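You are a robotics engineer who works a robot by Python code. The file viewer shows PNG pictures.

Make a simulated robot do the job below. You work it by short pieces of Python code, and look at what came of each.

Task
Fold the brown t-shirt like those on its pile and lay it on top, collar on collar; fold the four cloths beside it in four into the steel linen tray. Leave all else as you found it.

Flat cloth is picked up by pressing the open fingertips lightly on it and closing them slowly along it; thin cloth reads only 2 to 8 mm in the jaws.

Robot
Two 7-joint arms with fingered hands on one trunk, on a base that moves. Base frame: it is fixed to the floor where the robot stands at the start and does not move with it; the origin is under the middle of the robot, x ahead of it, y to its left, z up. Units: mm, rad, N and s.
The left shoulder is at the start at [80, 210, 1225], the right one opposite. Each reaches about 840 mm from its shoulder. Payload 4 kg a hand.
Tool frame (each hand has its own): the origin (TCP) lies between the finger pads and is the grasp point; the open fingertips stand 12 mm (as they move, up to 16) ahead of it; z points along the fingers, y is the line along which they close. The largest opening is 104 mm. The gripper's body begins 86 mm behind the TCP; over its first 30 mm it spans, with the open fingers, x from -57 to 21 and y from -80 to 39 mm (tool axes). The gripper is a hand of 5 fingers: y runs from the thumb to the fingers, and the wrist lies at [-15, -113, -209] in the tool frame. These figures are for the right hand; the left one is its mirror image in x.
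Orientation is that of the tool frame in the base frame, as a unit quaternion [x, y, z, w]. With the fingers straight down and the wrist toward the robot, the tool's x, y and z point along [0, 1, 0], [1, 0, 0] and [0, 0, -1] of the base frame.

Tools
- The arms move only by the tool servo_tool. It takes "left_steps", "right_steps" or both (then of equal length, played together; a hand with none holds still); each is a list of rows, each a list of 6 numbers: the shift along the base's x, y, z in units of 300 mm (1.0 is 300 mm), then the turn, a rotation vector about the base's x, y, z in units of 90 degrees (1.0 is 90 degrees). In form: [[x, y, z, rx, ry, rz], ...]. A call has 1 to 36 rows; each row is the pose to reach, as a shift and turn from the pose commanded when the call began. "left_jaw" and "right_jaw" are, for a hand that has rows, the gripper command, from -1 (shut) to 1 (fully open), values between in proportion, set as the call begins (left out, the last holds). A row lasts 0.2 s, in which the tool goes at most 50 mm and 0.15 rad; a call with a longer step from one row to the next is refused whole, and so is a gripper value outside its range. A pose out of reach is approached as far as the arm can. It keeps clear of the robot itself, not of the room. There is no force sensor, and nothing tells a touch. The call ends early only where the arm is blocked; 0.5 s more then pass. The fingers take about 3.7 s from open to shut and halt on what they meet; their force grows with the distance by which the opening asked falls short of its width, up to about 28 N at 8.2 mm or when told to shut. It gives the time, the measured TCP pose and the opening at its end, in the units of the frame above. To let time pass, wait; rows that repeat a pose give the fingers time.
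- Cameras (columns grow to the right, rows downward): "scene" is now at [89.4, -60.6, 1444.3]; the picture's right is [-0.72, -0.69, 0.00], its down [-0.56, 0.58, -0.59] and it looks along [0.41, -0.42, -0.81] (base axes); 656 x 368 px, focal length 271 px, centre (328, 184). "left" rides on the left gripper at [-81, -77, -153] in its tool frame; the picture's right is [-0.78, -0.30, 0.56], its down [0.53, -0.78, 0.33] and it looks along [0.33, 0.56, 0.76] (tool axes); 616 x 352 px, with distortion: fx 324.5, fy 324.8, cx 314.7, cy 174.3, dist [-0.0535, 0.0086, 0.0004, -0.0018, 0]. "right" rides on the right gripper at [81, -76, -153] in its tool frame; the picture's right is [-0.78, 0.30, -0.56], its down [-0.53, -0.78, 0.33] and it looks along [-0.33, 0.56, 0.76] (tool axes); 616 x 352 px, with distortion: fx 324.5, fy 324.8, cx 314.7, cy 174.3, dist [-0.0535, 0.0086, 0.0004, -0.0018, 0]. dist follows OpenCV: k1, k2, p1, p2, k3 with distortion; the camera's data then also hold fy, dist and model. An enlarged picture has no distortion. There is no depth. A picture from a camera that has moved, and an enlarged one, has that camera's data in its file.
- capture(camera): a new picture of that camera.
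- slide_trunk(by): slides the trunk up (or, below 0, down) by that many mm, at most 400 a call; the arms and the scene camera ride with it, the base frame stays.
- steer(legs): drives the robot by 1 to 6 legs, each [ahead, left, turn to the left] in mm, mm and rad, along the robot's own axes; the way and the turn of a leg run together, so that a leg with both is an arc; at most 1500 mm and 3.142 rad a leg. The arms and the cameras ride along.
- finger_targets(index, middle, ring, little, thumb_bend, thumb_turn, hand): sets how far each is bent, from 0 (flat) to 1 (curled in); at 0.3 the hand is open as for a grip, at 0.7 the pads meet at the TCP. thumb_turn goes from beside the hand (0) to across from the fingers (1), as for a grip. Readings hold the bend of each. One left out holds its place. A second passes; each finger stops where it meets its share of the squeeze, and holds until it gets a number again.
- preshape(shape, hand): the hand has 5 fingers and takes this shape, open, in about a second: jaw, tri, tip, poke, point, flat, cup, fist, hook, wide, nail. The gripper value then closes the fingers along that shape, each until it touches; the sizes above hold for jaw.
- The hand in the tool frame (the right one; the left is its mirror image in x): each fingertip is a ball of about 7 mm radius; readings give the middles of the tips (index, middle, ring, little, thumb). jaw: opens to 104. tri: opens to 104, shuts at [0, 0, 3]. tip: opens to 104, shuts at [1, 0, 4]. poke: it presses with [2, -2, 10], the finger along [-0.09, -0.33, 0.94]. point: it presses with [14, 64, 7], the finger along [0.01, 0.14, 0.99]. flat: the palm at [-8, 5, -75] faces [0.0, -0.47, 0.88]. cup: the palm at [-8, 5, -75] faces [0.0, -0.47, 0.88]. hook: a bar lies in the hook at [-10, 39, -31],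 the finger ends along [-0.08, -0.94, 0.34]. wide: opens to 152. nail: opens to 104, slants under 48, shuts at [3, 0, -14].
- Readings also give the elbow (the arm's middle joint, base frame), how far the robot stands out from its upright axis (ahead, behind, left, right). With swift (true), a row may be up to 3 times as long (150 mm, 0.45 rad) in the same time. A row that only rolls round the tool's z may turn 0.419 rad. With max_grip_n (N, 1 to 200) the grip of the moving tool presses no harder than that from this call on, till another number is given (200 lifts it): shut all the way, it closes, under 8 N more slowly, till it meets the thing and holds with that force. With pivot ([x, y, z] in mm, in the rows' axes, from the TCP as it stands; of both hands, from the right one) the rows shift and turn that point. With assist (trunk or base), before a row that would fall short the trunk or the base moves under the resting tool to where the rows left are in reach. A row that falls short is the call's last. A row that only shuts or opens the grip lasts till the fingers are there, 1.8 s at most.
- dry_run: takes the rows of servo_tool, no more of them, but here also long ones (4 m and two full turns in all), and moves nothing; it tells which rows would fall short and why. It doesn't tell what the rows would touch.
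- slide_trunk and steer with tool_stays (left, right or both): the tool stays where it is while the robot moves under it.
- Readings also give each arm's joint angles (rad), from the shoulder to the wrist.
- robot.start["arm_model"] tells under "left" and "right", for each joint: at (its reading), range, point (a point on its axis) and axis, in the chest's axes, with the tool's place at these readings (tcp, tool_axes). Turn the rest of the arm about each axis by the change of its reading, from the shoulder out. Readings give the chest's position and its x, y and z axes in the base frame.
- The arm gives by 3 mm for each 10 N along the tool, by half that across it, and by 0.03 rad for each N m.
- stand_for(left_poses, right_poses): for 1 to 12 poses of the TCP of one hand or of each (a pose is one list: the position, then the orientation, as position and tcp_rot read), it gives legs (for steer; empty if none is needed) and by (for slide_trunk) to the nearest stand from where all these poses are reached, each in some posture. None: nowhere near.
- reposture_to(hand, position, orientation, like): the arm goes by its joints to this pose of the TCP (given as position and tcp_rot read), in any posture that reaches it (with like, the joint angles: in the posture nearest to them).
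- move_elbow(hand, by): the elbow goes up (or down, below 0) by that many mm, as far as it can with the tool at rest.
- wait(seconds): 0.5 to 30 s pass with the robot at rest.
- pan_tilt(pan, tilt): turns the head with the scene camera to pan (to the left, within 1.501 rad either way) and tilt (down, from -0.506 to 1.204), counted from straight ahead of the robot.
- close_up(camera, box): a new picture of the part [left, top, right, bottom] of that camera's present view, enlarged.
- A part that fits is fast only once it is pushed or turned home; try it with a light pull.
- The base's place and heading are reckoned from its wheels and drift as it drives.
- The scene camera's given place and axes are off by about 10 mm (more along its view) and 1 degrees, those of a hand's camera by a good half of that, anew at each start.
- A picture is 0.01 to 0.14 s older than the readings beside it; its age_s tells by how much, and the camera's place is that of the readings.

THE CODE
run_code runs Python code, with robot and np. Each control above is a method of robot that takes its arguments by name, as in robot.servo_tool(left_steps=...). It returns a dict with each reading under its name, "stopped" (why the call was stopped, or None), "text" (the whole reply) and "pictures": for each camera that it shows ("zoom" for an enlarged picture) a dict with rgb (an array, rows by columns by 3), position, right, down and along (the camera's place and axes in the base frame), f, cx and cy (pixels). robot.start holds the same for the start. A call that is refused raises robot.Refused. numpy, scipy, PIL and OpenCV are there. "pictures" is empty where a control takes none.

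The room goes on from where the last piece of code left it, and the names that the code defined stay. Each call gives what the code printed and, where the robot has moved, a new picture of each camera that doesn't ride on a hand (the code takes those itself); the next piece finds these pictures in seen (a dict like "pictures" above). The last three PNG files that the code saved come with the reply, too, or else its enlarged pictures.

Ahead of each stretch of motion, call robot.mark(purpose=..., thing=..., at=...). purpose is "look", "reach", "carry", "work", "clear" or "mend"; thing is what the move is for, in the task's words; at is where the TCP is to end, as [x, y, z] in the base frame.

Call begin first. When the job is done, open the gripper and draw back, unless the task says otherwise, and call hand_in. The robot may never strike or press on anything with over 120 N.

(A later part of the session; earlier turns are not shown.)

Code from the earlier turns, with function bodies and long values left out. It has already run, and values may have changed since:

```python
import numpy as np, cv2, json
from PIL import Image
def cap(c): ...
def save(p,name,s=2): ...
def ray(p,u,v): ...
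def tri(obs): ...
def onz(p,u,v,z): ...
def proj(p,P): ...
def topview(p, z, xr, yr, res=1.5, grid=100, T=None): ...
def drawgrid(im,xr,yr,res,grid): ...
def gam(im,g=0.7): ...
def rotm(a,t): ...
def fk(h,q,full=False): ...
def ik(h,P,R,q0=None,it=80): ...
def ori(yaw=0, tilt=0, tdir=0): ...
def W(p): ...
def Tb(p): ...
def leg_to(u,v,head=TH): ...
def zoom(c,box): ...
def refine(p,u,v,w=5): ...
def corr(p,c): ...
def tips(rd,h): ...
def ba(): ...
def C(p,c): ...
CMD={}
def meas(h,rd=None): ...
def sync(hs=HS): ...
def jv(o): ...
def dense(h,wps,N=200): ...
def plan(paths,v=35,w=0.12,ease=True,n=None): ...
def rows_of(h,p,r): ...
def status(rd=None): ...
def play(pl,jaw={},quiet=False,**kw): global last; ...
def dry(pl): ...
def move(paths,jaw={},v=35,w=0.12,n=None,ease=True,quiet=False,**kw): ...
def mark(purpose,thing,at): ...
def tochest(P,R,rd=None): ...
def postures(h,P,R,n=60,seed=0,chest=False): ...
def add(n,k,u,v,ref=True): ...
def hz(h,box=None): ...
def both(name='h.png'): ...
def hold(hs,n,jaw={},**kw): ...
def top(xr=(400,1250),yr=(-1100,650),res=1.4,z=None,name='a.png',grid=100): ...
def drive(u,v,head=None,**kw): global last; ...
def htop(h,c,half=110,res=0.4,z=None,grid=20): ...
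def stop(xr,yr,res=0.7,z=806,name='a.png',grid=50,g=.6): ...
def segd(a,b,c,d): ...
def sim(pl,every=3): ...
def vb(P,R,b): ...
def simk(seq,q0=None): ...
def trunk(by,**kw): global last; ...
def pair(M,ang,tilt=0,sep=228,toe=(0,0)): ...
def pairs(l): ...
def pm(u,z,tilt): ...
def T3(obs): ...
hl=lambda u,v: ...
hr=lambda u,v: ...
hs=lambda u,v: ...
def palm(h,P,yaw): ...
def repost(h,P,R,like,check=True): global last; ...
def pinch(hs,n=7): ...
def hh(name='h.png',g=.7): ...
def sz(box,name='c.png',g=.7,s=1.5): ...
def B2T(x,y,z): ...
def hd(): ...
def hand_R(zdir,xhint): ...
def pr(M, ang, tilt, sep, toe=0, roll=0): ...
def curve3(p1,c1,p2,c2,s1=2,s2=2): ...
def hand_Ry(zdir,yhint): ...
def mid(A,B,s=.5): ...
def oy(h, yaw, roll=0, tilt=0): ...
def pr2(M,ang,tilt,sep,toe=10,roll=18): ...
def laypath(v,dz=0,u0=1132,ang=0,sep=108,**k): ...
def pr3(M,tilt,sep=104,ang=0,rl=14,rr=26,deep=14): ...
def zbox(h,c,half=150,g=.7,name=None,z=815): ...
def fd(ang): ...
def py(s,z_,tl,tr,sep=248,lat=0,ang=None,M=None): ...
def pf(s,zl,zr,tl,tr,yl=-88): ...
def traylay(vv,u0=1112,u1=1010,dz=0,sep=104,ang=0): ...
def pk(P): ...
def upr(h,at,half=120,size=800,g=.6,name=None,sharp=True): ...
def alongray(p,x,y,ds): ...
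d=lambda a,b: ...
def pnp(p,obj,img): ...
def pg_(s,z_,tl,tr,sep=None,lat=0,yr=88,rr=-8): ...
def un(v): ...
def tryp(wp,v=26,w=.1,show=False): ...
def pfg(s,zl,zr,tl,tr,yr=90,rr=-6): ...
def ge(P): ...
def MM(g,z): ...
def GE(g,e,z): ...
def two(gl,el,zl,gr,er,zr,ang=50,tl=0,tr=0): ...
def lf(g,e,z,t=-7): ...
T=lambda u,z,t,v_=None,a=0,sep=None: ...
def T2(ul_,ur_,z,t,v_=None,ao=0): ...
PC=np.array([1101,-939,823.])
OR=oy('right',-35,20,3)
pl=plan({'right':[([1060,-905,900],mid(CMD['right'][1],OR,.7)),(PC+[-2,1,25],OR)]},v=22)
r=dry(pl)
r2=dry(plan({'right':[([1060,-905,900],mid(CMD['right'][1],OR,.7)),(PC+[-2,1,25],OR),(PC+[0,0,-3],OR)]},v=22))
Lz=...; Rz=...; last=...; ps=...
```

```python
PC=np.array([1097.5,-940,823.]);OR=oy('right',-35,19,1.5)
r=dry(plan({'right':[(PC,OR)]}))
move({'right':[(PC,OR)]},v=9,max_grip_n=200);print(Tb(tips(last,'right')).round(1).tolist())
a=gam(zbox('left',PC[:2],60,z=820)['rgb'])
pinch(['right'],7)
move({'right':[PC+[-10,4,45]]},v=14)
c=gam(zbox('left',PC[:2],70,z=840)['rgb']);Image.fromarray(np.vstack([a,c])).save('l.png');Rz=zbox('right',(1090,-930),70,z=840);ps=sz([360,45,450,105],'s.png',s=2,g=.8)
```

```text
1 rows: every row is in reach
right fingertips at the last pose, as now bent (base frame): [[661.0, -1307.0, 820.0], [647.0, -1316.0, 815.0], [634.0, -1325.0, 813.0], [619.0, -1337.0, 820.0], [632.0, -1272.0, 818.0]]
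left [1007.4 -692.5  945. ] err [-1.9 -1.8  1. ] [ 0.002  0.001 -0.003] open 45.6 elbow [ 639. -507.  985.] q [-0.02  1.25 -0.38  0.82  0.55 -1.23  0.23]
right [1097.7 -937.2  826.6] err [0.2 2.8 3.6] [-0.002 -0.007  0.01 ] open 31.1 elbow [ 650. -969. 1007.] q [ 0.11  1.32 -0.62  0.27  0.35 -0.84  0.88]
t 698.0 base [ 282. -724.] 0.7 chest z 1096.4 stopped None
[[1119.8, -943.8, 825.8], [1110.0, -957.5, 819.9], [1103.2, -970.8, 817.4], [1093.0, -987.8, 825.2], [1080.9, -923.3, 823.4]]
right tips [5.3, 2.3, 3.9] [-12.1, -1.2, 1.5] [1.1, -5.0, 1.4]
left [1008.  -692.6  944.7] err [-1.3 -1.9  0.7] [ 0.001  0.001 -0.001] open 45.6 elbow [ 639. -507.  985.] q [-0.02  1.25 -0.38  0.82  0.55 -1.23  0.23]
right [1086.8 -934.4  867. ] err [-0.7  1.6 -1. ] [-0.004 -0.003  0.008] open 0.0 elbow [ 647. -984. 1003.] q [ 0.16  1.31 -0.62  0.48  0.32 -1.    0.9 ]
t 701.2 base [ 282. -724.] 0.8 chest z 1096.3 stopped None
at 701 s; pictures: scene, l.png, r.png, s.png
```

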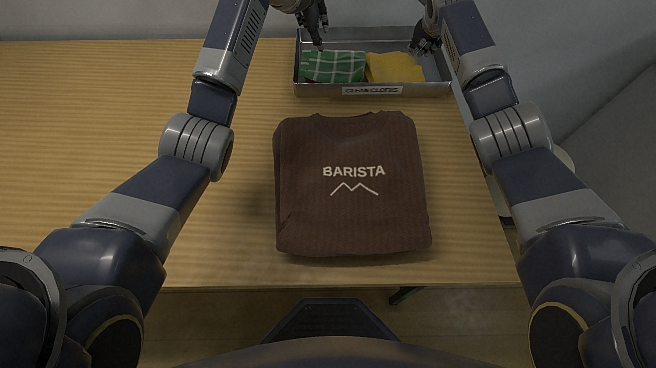

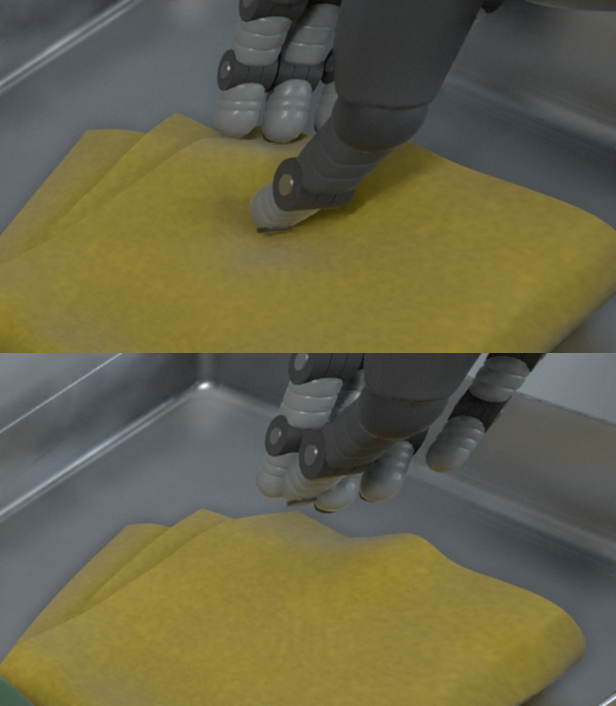

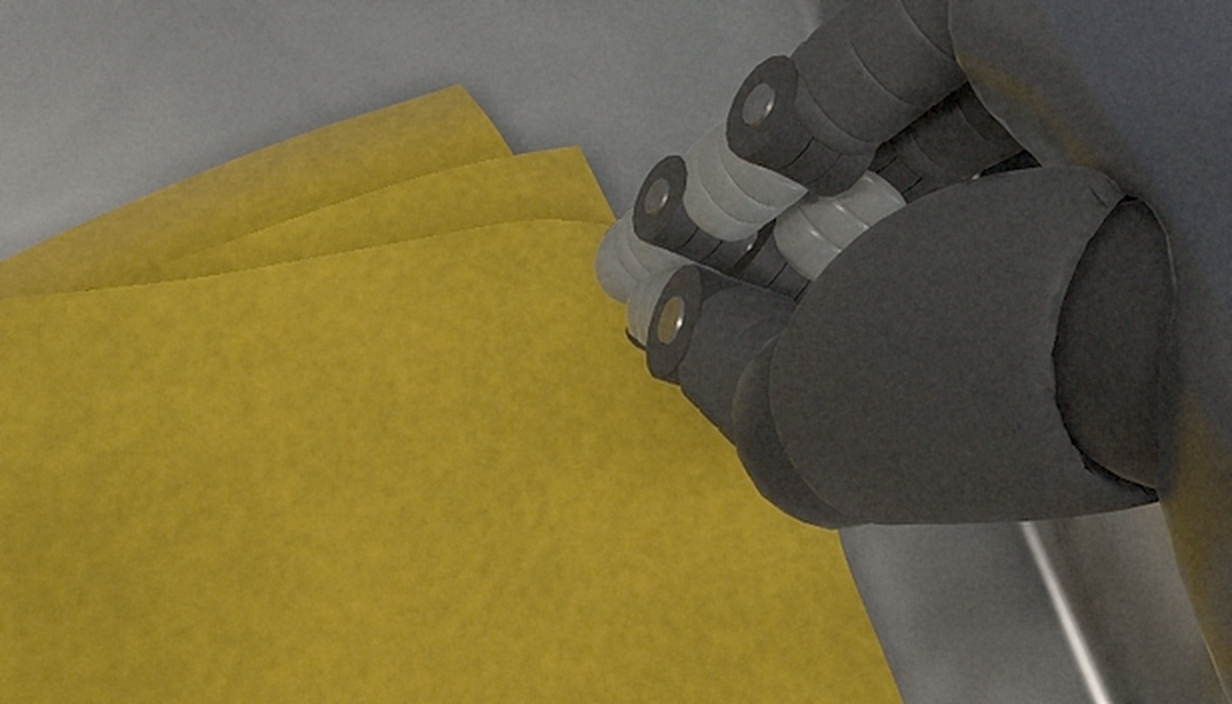

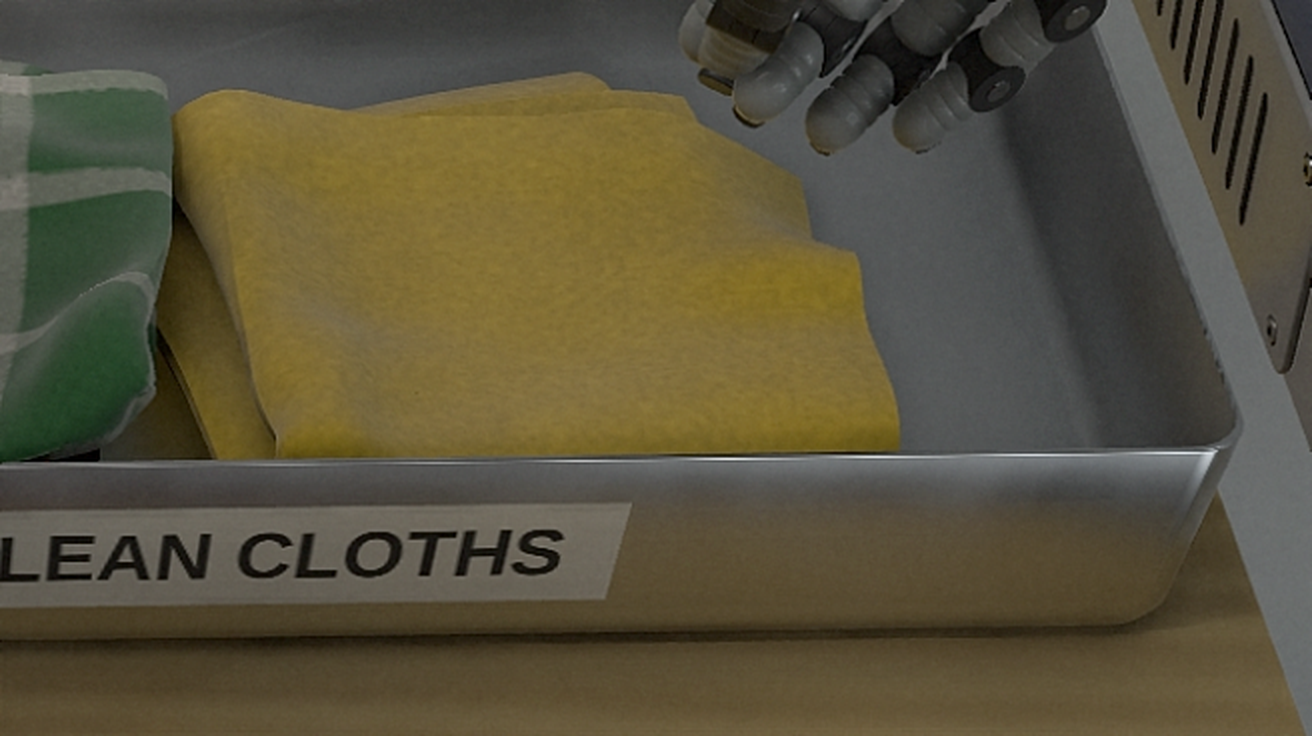

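```python
Lz=zbox('left',(1080,-945),60,z=820)
ps=sz([395,55,435,82],'s.png',s=2,g=.8)
Rz=zbox('right',(1070,-940),70,z=820)
```

```text
at 701 s; pictures: l.png, s.png, r.png
```

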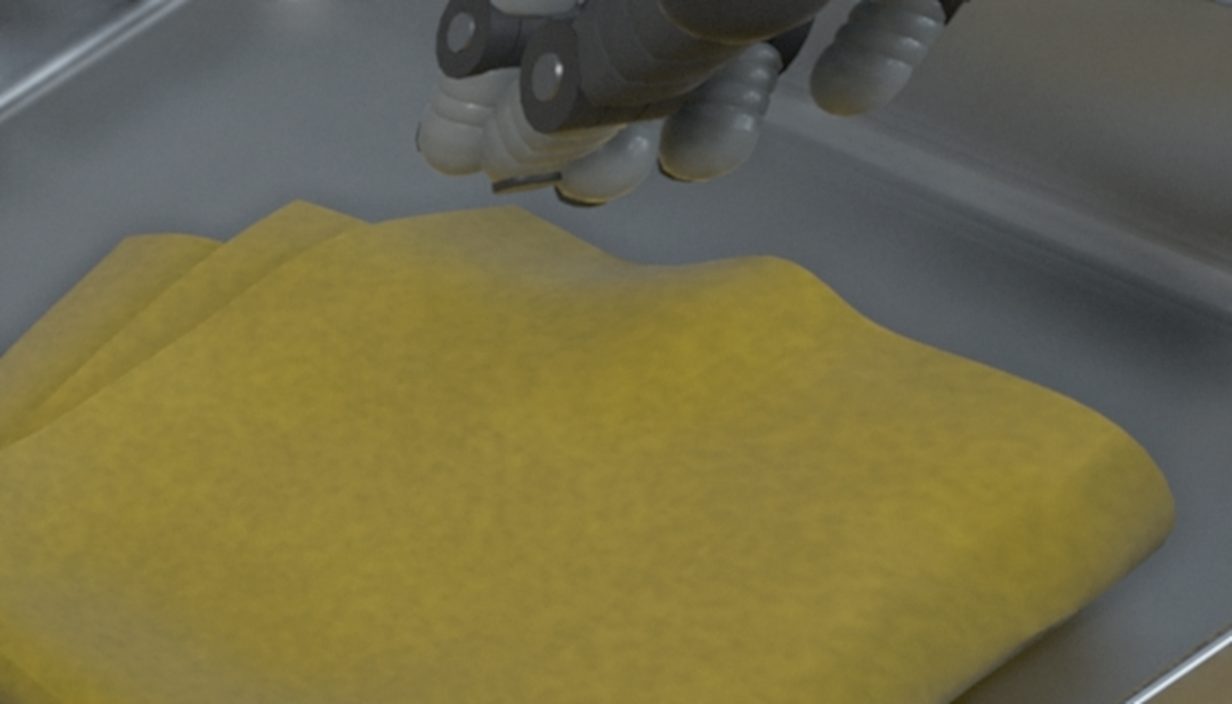

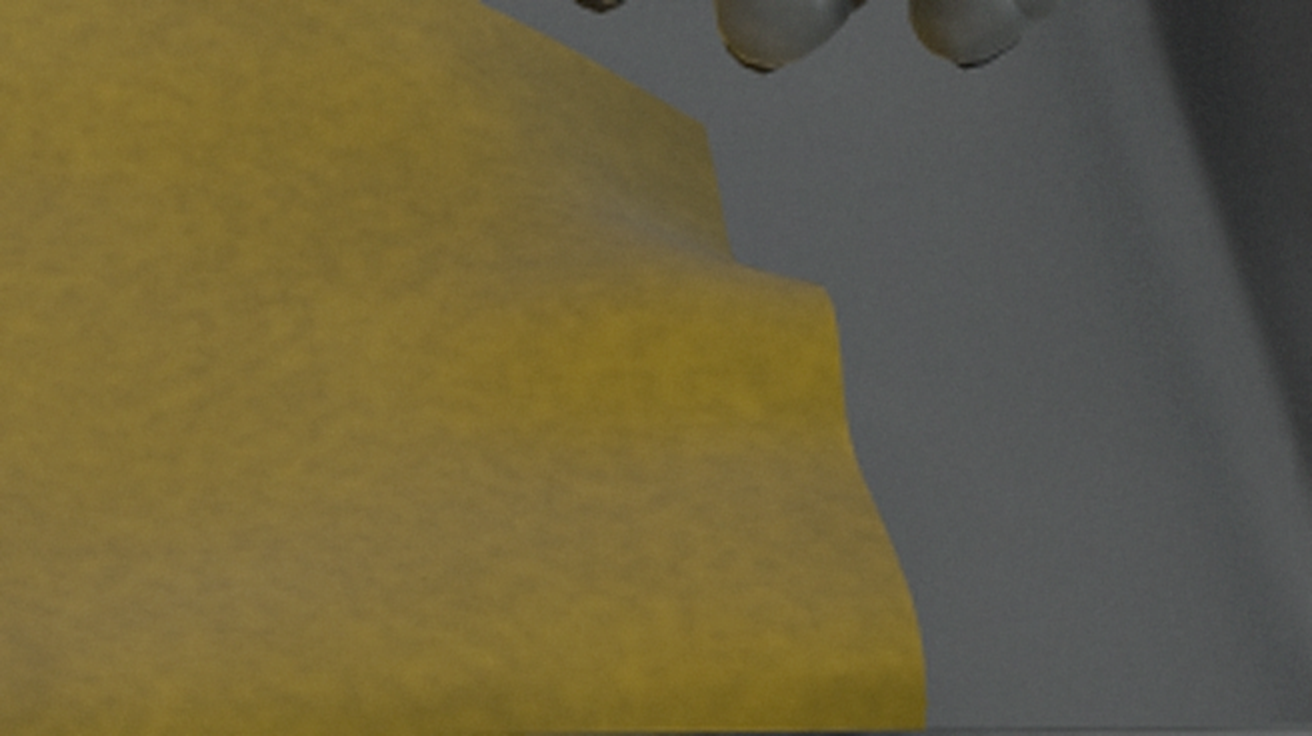

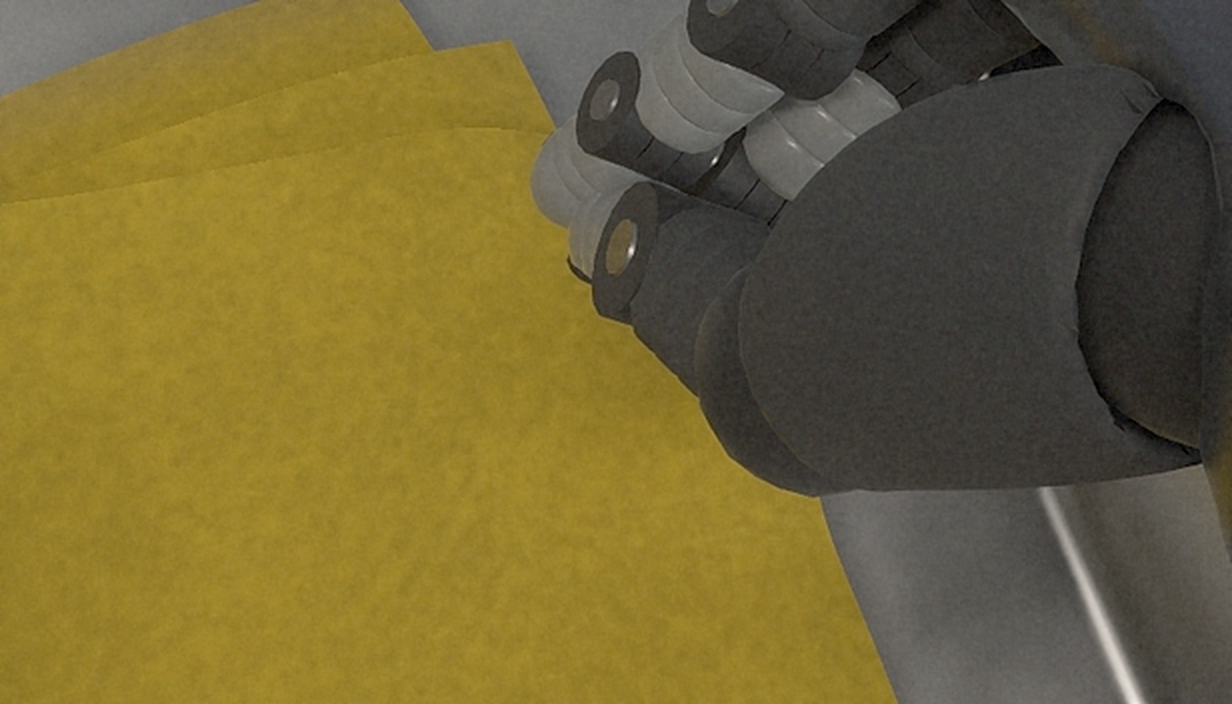

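```python
print('corner',T3([(Lz,515/2,207/2),(ps,705/2,124/2)]))
print('ridge',T3([(Lz,775/2,257/2),(ps,828/2,289/2)]))
print('foot',T3([(Lz,880/2,326/2),(ps,850/2,440/2)]))
print('c2',T3([(Lz,298/2,200/2),(Rz,512/2,41/2)]))
curve3(Lz,[(370,224),(300,255),(200,325)],Rz,[(555,134),(470,127),(400,138),(300,155),(100,190)])
print(robot.start['arm_model']['right'])
print({k:v for k,v in last.items() if 'stand' in k or 'out' in k})
```

```text
corner (array([1112. , -965.6,  814.7]), [0.3, 0.3])
ridge (array([1063. , -967. ,  829.9]), [0.1, 0.1])
foot (array([1043.6, -967.3,  826.5]), [0.1, 0.1])
c2 (array([1142.9, -943.1,  814. ]), [0.2, 0.2])
(370, 224) [([1120.3, -938.8, 823.5], 0.0)]
(300, 255) [([1123.0, -925.3, 823.4], 0.0)]
(200, 325) [([1124.0, -903.3, 820.4], 0.0)]
{'at': [0.87616, 0.01326, 0.29775, 2.31832, 0.64019, -1.96489, -0.8121], 'range': [[-1.8675, 1.8675], [-1.15192, 2.16421], [-2.56563, 2.56563], [0.03491, 2.56563], [-2.86234, 2.86234], [-2.00713, 2.00713], [-3.00197, 3.00197]], 'point': [[77.9, -208.7, 70.4], [78.1, -208.8, 0.4], [79.0, -209.8, -89.6], [73.3, -193.7, -299.8], [94.5, -245.2, -219.1], [150.9, -381.6, -78.3], [193.1, -381.6, -134.2]], 'axis': [[0.0016, -0.001, -1.0], [-0.7683, -0.6401, -0.0006], [0.0101, -0.0112, -0.9999], [-0.9222, -0.3867, -0.005], [0.2766, -0.6687, 0.6901], [-0.5782, -0.6895, -0.4363], [0.6025, -0.0002, -0.7981]], 'slides': [False, False, False, False, False, False, False], 'tcp': [264.6, -366.7, -287.5], 'tool_axes': [[-0.0016, 1.0, -0.0015], [1.0, 0.0016, 0.0008], [0.0008, -0.0015, -1.0]]}
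{"right joints allow a turn about the tool's z of": [0.349, -1.047], 'stands out': [830.0, 270.0, 280.0, 330.0]}
at 701 s; pictures: none, as the robot has not moved
```

```python
TJ=lambda op:np.array([[6,op/2+7,4],[-11,op/2+7,4.5],[-28,op/2+8,1],[0,-op/2-8,3.]])
for P,R in [([1075,-949,823],oy('right',-10,10,-2)),([1072,-949,823],oy('right',-8,8,-3)),([1070,-949,823],oy('right',-5,6,-3))]:
    P=np.array(P,float);print((P+TJ(36)@R.T).round(0).tolist())
    r=robot.dry_run(right_steps=rows_of('right',*plan({'right':[(P+[0,0,25],R),(P,R)]})['right']));print(r['text'][:200].split('\n')[0]);simk([((282,-724,0.8,1096),{'right':(P,R)})])
```

```text
[[1101.0, -947.0, 819.0], [1098.0, -963.0, 816.0], [1096.0, -980.0, 816.0], [1049.0, -944.0, 821.0]]
every row is in reach
(282, -724, 0.8, 1096)  l [ 723.   21. -149.] e0/0.00 elb[ 358.  211. -110.] q4 0.80 q6 -1.22 | r [ 790. -236. -273.] e4/0.01 elb[ 370. -250.  -58.] q4 0.05 q6 -0.85 | gap 144 3 4
[[1097.0, -946.0, 819.0], [1095.0, -963.0, 816.0], [1094.0, -980.0, 817.0], [1046.0, -945.0, 821.0]]
every row is in reach
(282, -724, 0.8, 1096)  l [ 723.   21. -149.] e0/0.00 elb[ 358.  211. -110.] q4 0.80 q6 -1.22 | r [ 787. -236. -273.] e5/0.01 elb[ 371. -249.  -56.] q4 0.05 q6 -0.88 | gap 141 3 4
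[[1095.0, -945.0, 818.0], [1094.0, -962.0, 816.0], [1093.0, -979.0, 818.0], [1044.0, -946.0, 821.0]]
every row is in reach
(282, -724, 0.8, 1096)  l [ 723.   21. -149.] e0/0.00 elb[ 358.  211. -110.] q4 0.80 q6 -1.22 | r [ 785. -236. -273.] e5/0.01 elb[ 371. -249.  -55.] q4 0.05 q6 -0.88 | gap 138 3 4
at 701 s; pictures: scene
```

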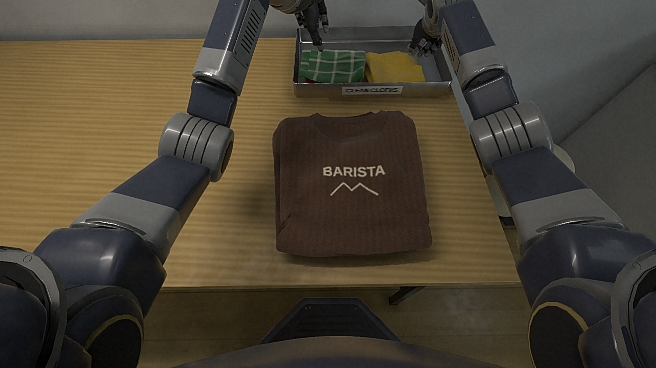

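```python
PC=np.array([1069,-952,822.5]);OR=oy('right',-10,10,-2)
mark('mend','yellow cloth',PC)
move({'right':[(PC+[0,0,27],OR)]},{'right':36},n=8);print(last['right_opening'])
move({'right':[(PC,OR)]},v=9);print(Tb(tips(last,'right')).round(1).tolist())
Lz=zbox('left',PC[:2],60,z=820);ps=sz([385,45,445,85],'s.png',s=2,g=.8)
```

```text
left [1007.9 -692.8  944.8] err [-1.3 -2.   0.8] [ 0.001  0.001 -0.001] open 45.6 elbow [ 639. -507.  985.] q [-0.02  1.25 -0.38  0.82  0.55 -1.23  0.23]
right [1068.6 -950.1  848.2] err [-0.4  1.9 -1.3] [-0.003 -0.     0.005] open 35.6 elbow [ 652. -986. 1024.] q [ 0.17  1.38 -0.52  0.28  0.57 -1.    0.2 ]
t 704.1 base [ 282. -724.] 0.8 chest z 1096.3 stopped None
35.6
left [1007.2 -692.6  945.3] err [-2.  -1.9  1.3] [ 0.    -0.001 -0.003] open 45.6 elbow [ 639. -507.  985.] q [-0.02  1.25 -0.38  0.82  0.55 -1.23  0.23]
right [1068.1 -950.1  825.6] err [-0.9  1.9  3.1] [-0.003 -0.003  0.004] open 36.1 elbow [ 651. -983. 1017.] q [ 0.16  1.36 -0.51  0.24  0.57 -0.94  0.18]
t 705.2 base [ 282. -724.] 0.7 chest z 1096.5 stopped None
[[1093.9, -947.8, 822.1], [1090.9, -964.3, 819.0], [1089.4, -982.0, 820.1], [1088.8, -997.5, 829.0], [1043.2, -945.0, 824.3]]
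at 705 s; pictures: scene, l.png, s.png
```

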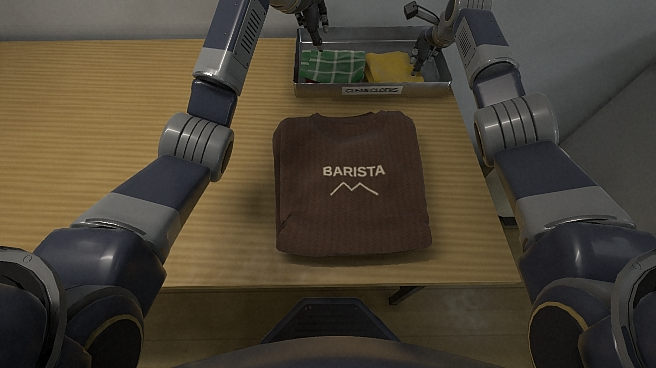

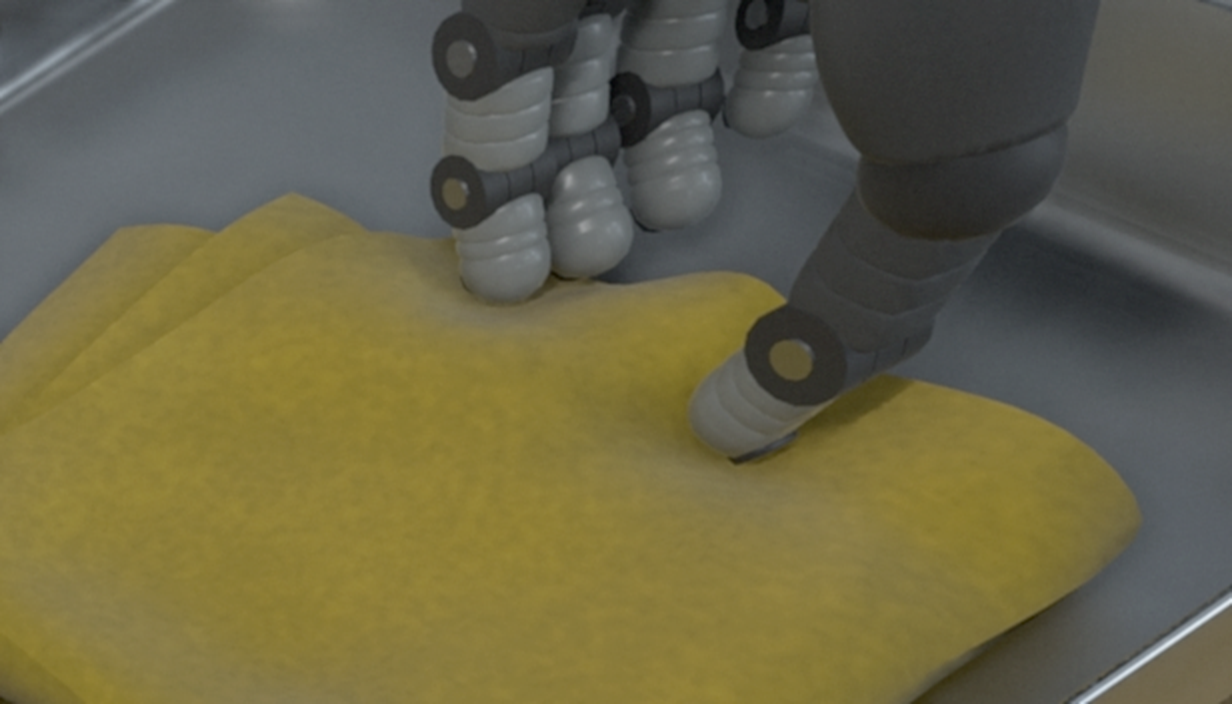

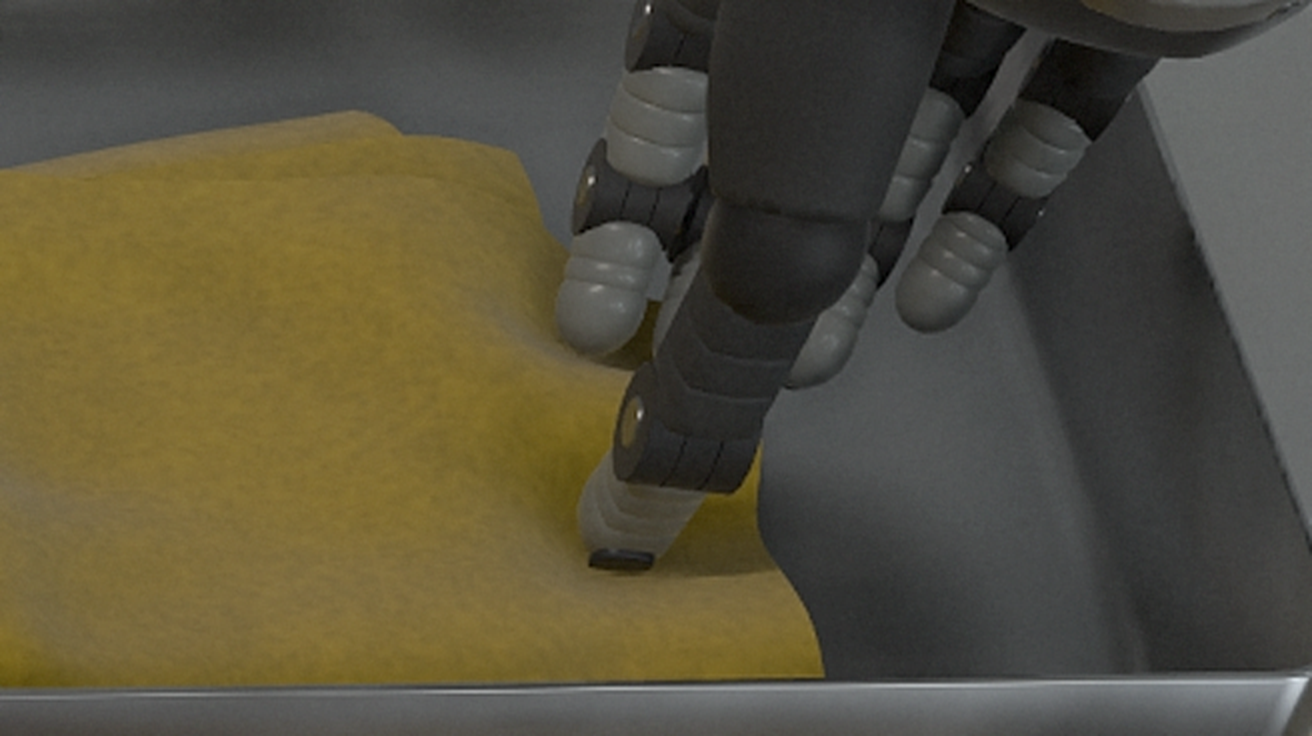

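```python
pinch(['right'],8)
a=gam(zbox('left',PC[:2],60,z=820)['rgb'])
move({'right':[(PC+[-6,4,40],oy('right',-10,8,2))]},v=14)
c=gam(zbox('left',PC[:2],70,z=840)['rgb']);Image.fromarray(np.vstack([a,c])).save('l.png');Rz=zbox('right',(1070,-930),70,z=840);ps=sz([360,35,460,100],'s.png',s=2,g=.8)
```

```text
right tips [6.9, 3.3, 3.9] [-12.4, 1.3, 4.3] [-1.4, -14.3, 2.5]
left [1008.  -692.7  944.8] err [-1.2 -2.   0.8] [ 0.001  0.001 -0.001] open 45.6 elbow [ 639. -507.  984.] q [-0.02  1.25 -0.38  0.82  0.55 -1.23  0.23]
right [1062.7 -946.1  860.5] err [-0.3  1.9 -2. ] [-0.004  0.     0.004] open 0.0 elbow [  641. -1004.  1000.] q [ 0.23  1.3  -0.63  0.53  0.55 -1.04  0.31]
t 709.4 base [ 282. -724.] 0.8 chest z 1095.2 stopped None
at 709 s; pictures: scene, l.png, r.png, s.png
```

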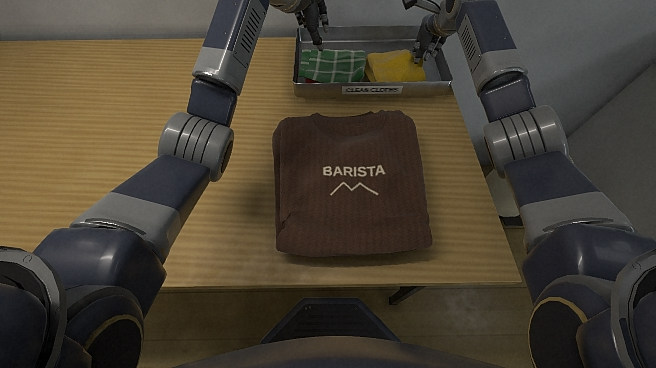

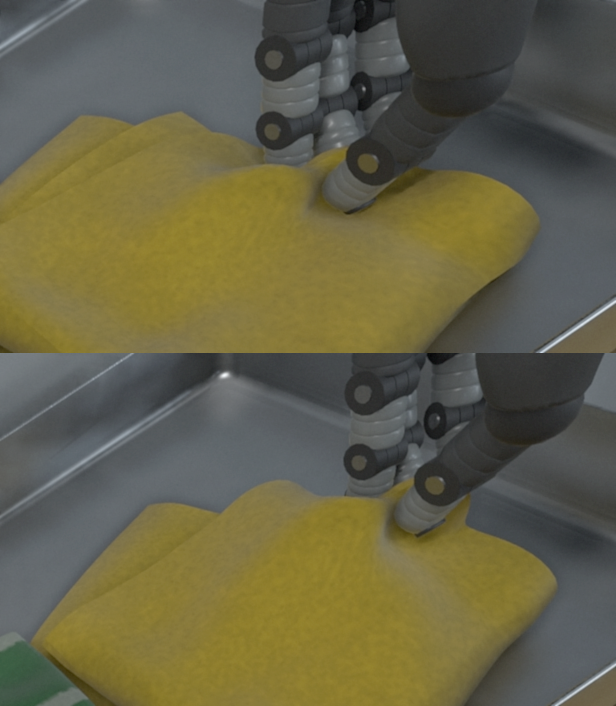

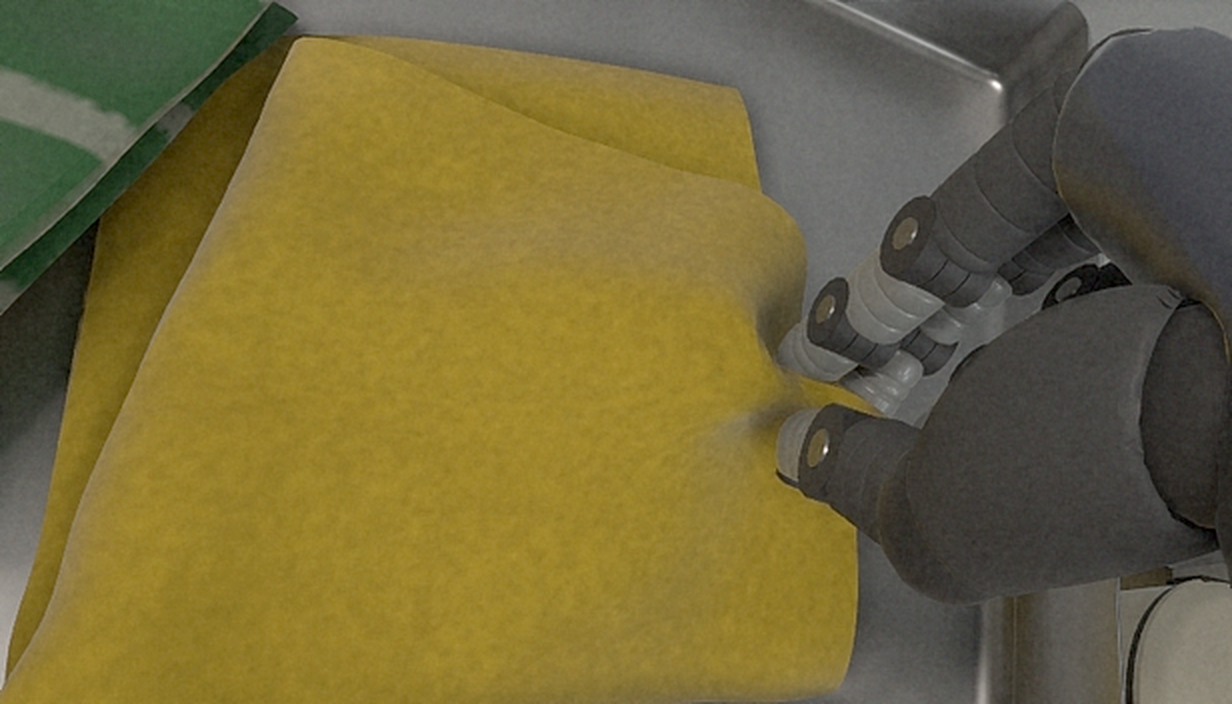

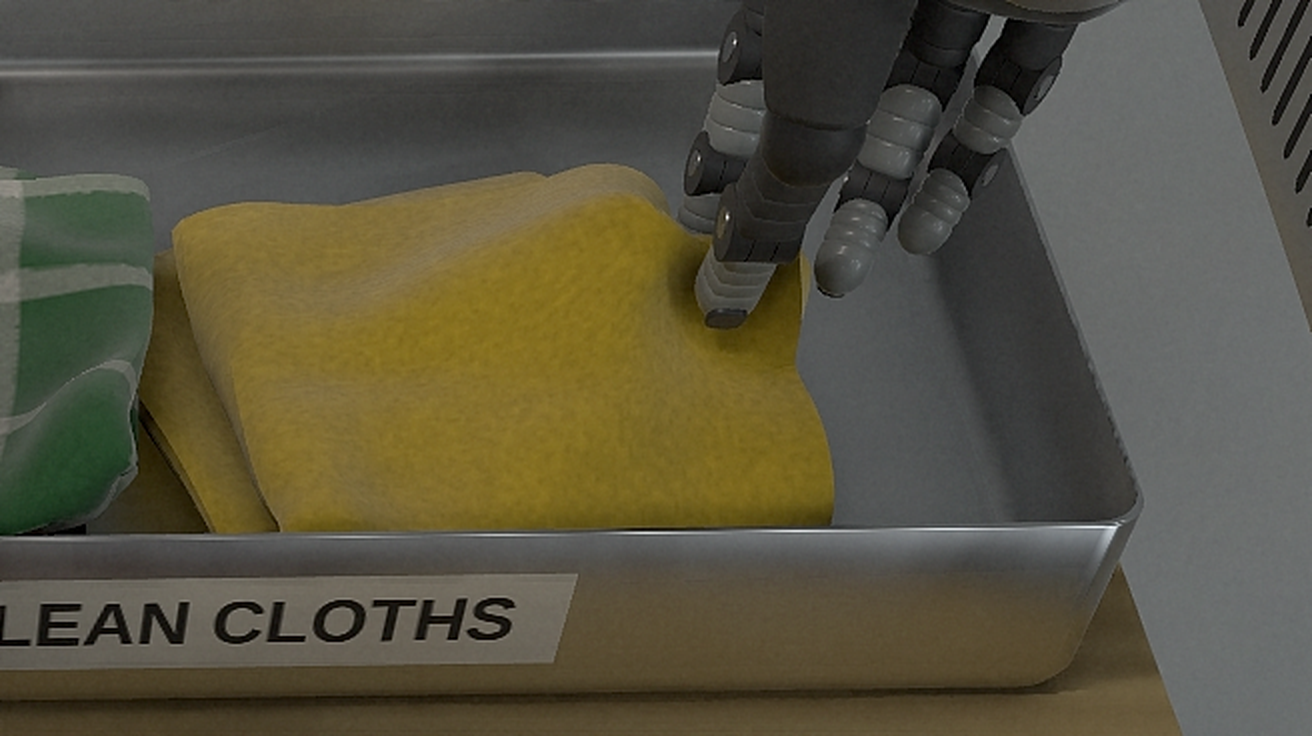

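```python
Lz=zbox('left',(1090,-920),80,z=840);Rz=zbox('right',(1100,-930),60,z=840)
for P in ([1143,-943,814],[1130,-944,816],[1170,-920,805]): print(P,(2*proj(Lz,W(np.array(P,float)))).round(),(2*proj(Rz,W(np.array(P,float)))).round(),(2*proj(ps,W(np.array(P,float)))).round())
print(last['right_fingertips'])
```

```text
[1143, -943, 814] [531. 245.] [742. 245.] [631. 204.]
[1130, -944, 816] [570. 258.] [740. 286.] [643. 227.]
[1170, -920, 805] [395. 270.] [667. 148.] [526. 173.]
[[7.0, 2.5, 4.0], [-10.3, 2.7, 5.9], [-28.0, -1.6, 0.2], [-42.4, 2.1, -11.0], [-0.8, -13.7, 2.3]]
at 709 s; pictures: l.png, r.png
```

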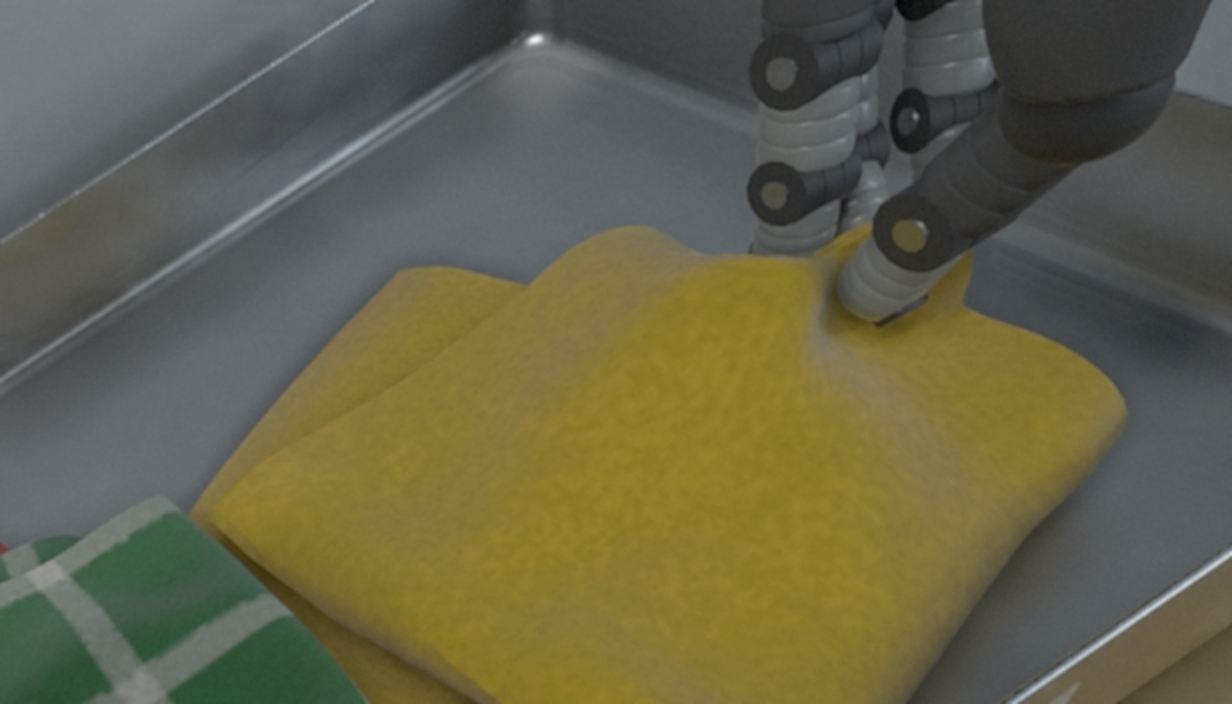

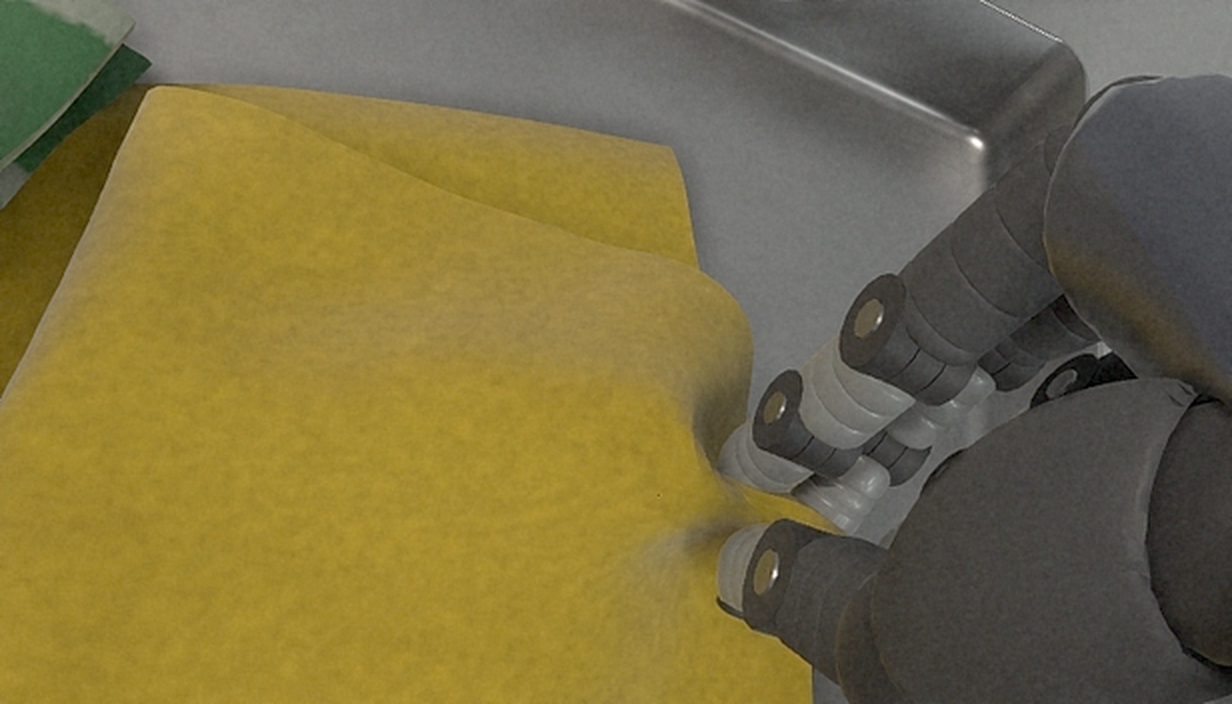

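```python
mark('mend','yellow cloth',[1000,-900,1290])
trunk(1255-last['chest position'][2])
ps=sz([330,30,470,140],'s.png',s=2,g=.8);hh()
print(last['right_fingertips'])
```

```text
left [1008.6 -693.2 1103.8] err [-1.2 -2.   0.8] [ 0.001  0.001 -0.001] open 45.6 elbow [ 639. -507. 1143.] q [-0.02  1.25 -0.38  0.82  0.55 -1.23  0.23]
right [1062.8 -946.7 1020. ] err [-0.3  1.9 -2. ] [-0.004  0.     0.004] open 0.0 elbow [  641. -1006.  1158.] q [ 0.24  1.3  -0.63  0.54  0.55 -1.04  0.32]
t 712.0 base [ 282. -724.] 0.8 chest z 1254.5 stopped None
[[7.4, 2.7, 4.0], [-10.4, 3.9, 5.7], [-28.0, -1.6, 0.2], [-42.4, 2.1, -11.0], [-0.8, -13.7, 2.3]]
at 713 s; pictures: scene, s.png, h.png
```

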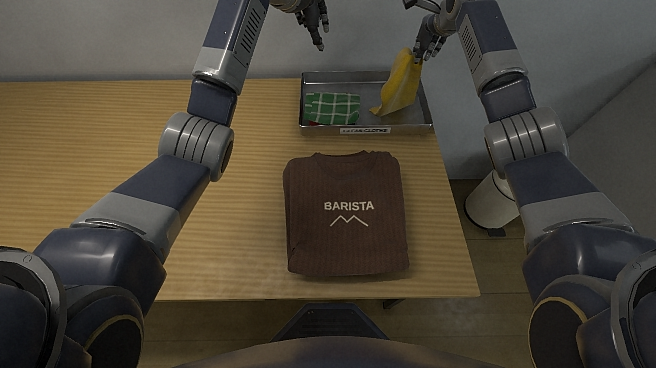

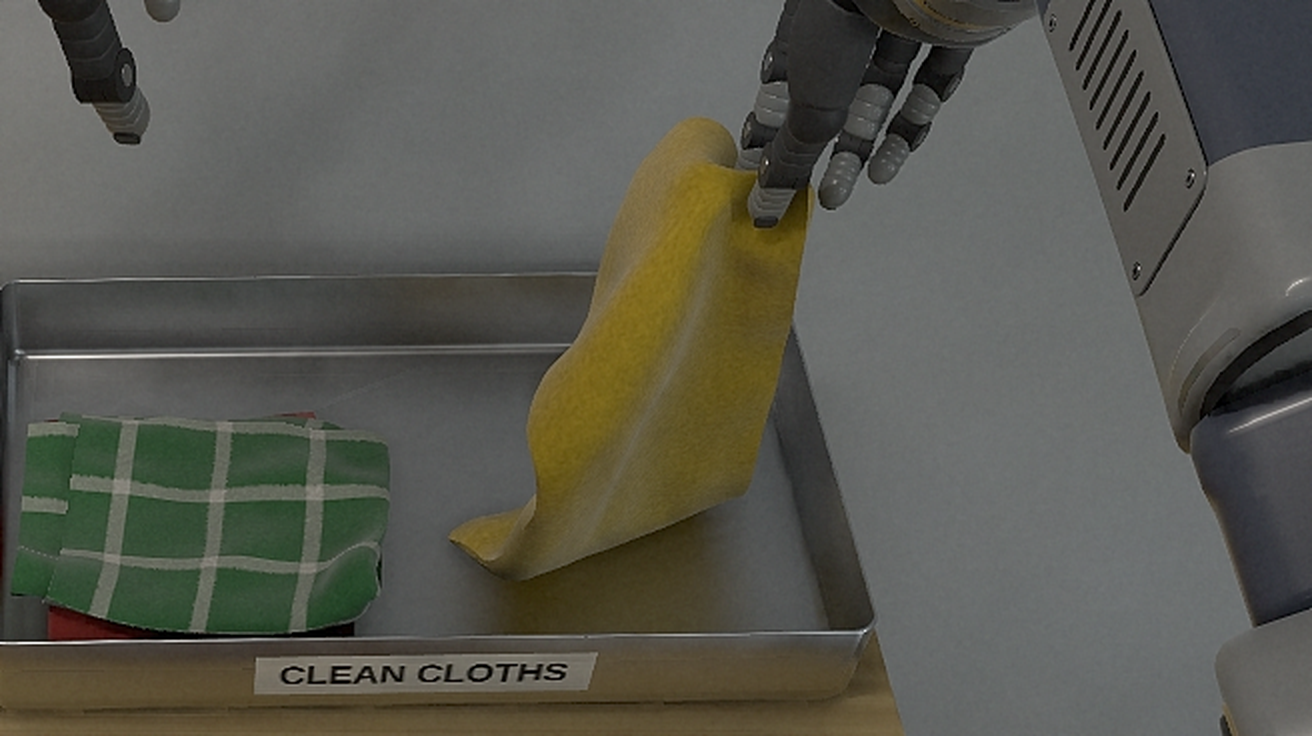

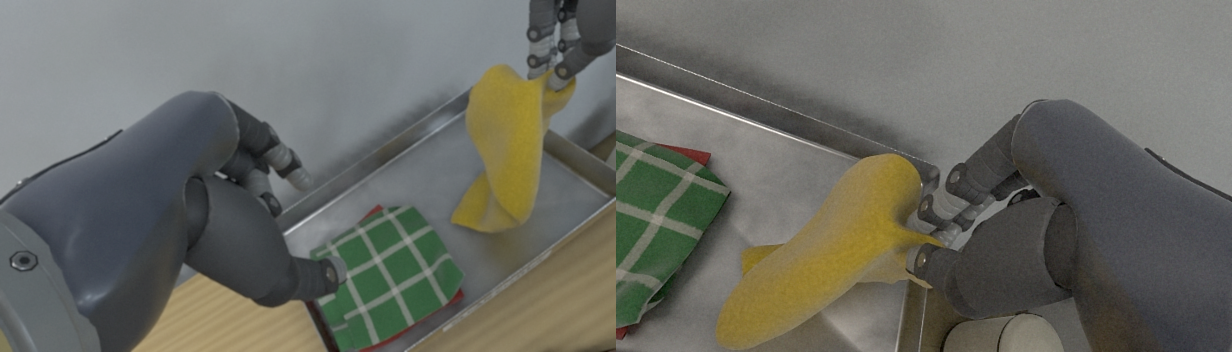

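```python
GL=hand_Ry([0.3,-0.88,-0.35],[0.95,0.3,0.05])
L0=CMD['left']
pl=plan({'right':[([1045,-925,1120],oy('right',-3,4,22)),([1010,-885,1230],oy('right',8,0,44)),([950,-810,1285],oy('right',28,0,54))],
         'left':[([965,-600,1095],mid(L0[1],GL,.3)),([890,-480,1060],mid(L0[1],GL,.65)),(B2T(526,365,1000),GL)]},v=32)
r=dry(pl);sim(pl,4)
if 'every row is in reach' in r['text']:
    play(pl);ps=sz([280,0,480,170],'s.png',s=2,g=.7);hh()
```

```text
15 rows: every row is in reach
left fingertips at the last pose, as now bent (base frame): [[630.0, -644.0, 1001.0], [600.0, -590.0, 1010.0], [599.0, -577.0, 997.0], [599.0, -566.0, 989.0], [569.0, -637.0, 999.0]]
right fingertips at the last pose, as now bent (base frame): [[563.0, -1107.0, 1284.0], [566.0, -1123.0, 1283.0], [560.0, -1142.0, 1283.0], [553.0, -1156.0, 1293.0], [553.0, -1116.0, 1271.0]]
0  l [1005. -680. 1103.] e0/0.00 elb[ 353.  220. -121.] q4 0.87 q6 -1.23 | r [1061. -946. 1035.] e0/0.00 elb[ 348. -294. -101.] q4 0.62 q6 -1.05 | gap 161 3 4
4  l [ 952. -577. 1091.] e0/0.00 elb[ 294.  271. -201.] q4 1.27 q6 -1.32 | r [1039. -918. 1144.] e0/0.00 elb[ 320. -325. -134.] q4 1.18 q6 -1.03 | gap 249 4 4
8  l [ 887. -475. 1058.] e0/0.00 elb[ 224.  285. -252.] q4 1.43 q6 -1.38 | r [1008. -883. 1233.] e0/0.00 elb[ 305. -336. -150.] q4 1.46 q6 -0.90 | gap 320 0 0
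12  l [ 822. -379. 1015.] e0/0.00 elb[ 181.  288. -272.] q4 1.34 q6 -1.50 | r [ 965. -830. 1279.] e0/0.00 elb[ 298. -348. -149.] q4 1.59 q6 -0.79 | gap 320 0 0
14  l [ 803. -351. 1000.] e0/0.00 elb[ 174.  292. -273.] q4 1.27 q6 -1.54 | r [ 950. -810. 1285.] e0/0.00 elb[ 295. -349. -153.] q4 1.62 q6 -0.75 | gap 320 0 0
left [ 801.  -352.1 1001.7] err [-2.  -1.1  1.7] [-0.005 -0.001  0.005] open 45.6 elbow [ 454. -433.  981.] q [ 0.71  0.49  0.22  1.28  1.21 -1.55 -0.07]
right [ 948.7 -806.9 1284.4] err [-1.3  3.1 -0.6] [-0.005 -0.001 -0.001] open 0.0 elbow [  585. -1066.  1100.] q [ 0.52  1.08 -0.71  1.63  0.72 -0.76  0.14]
t 716.7 base [ 282. -724.] 0.8 chest z 1255.6 stopped None
at 717 s; pictures: scene, s.png, h.png
```

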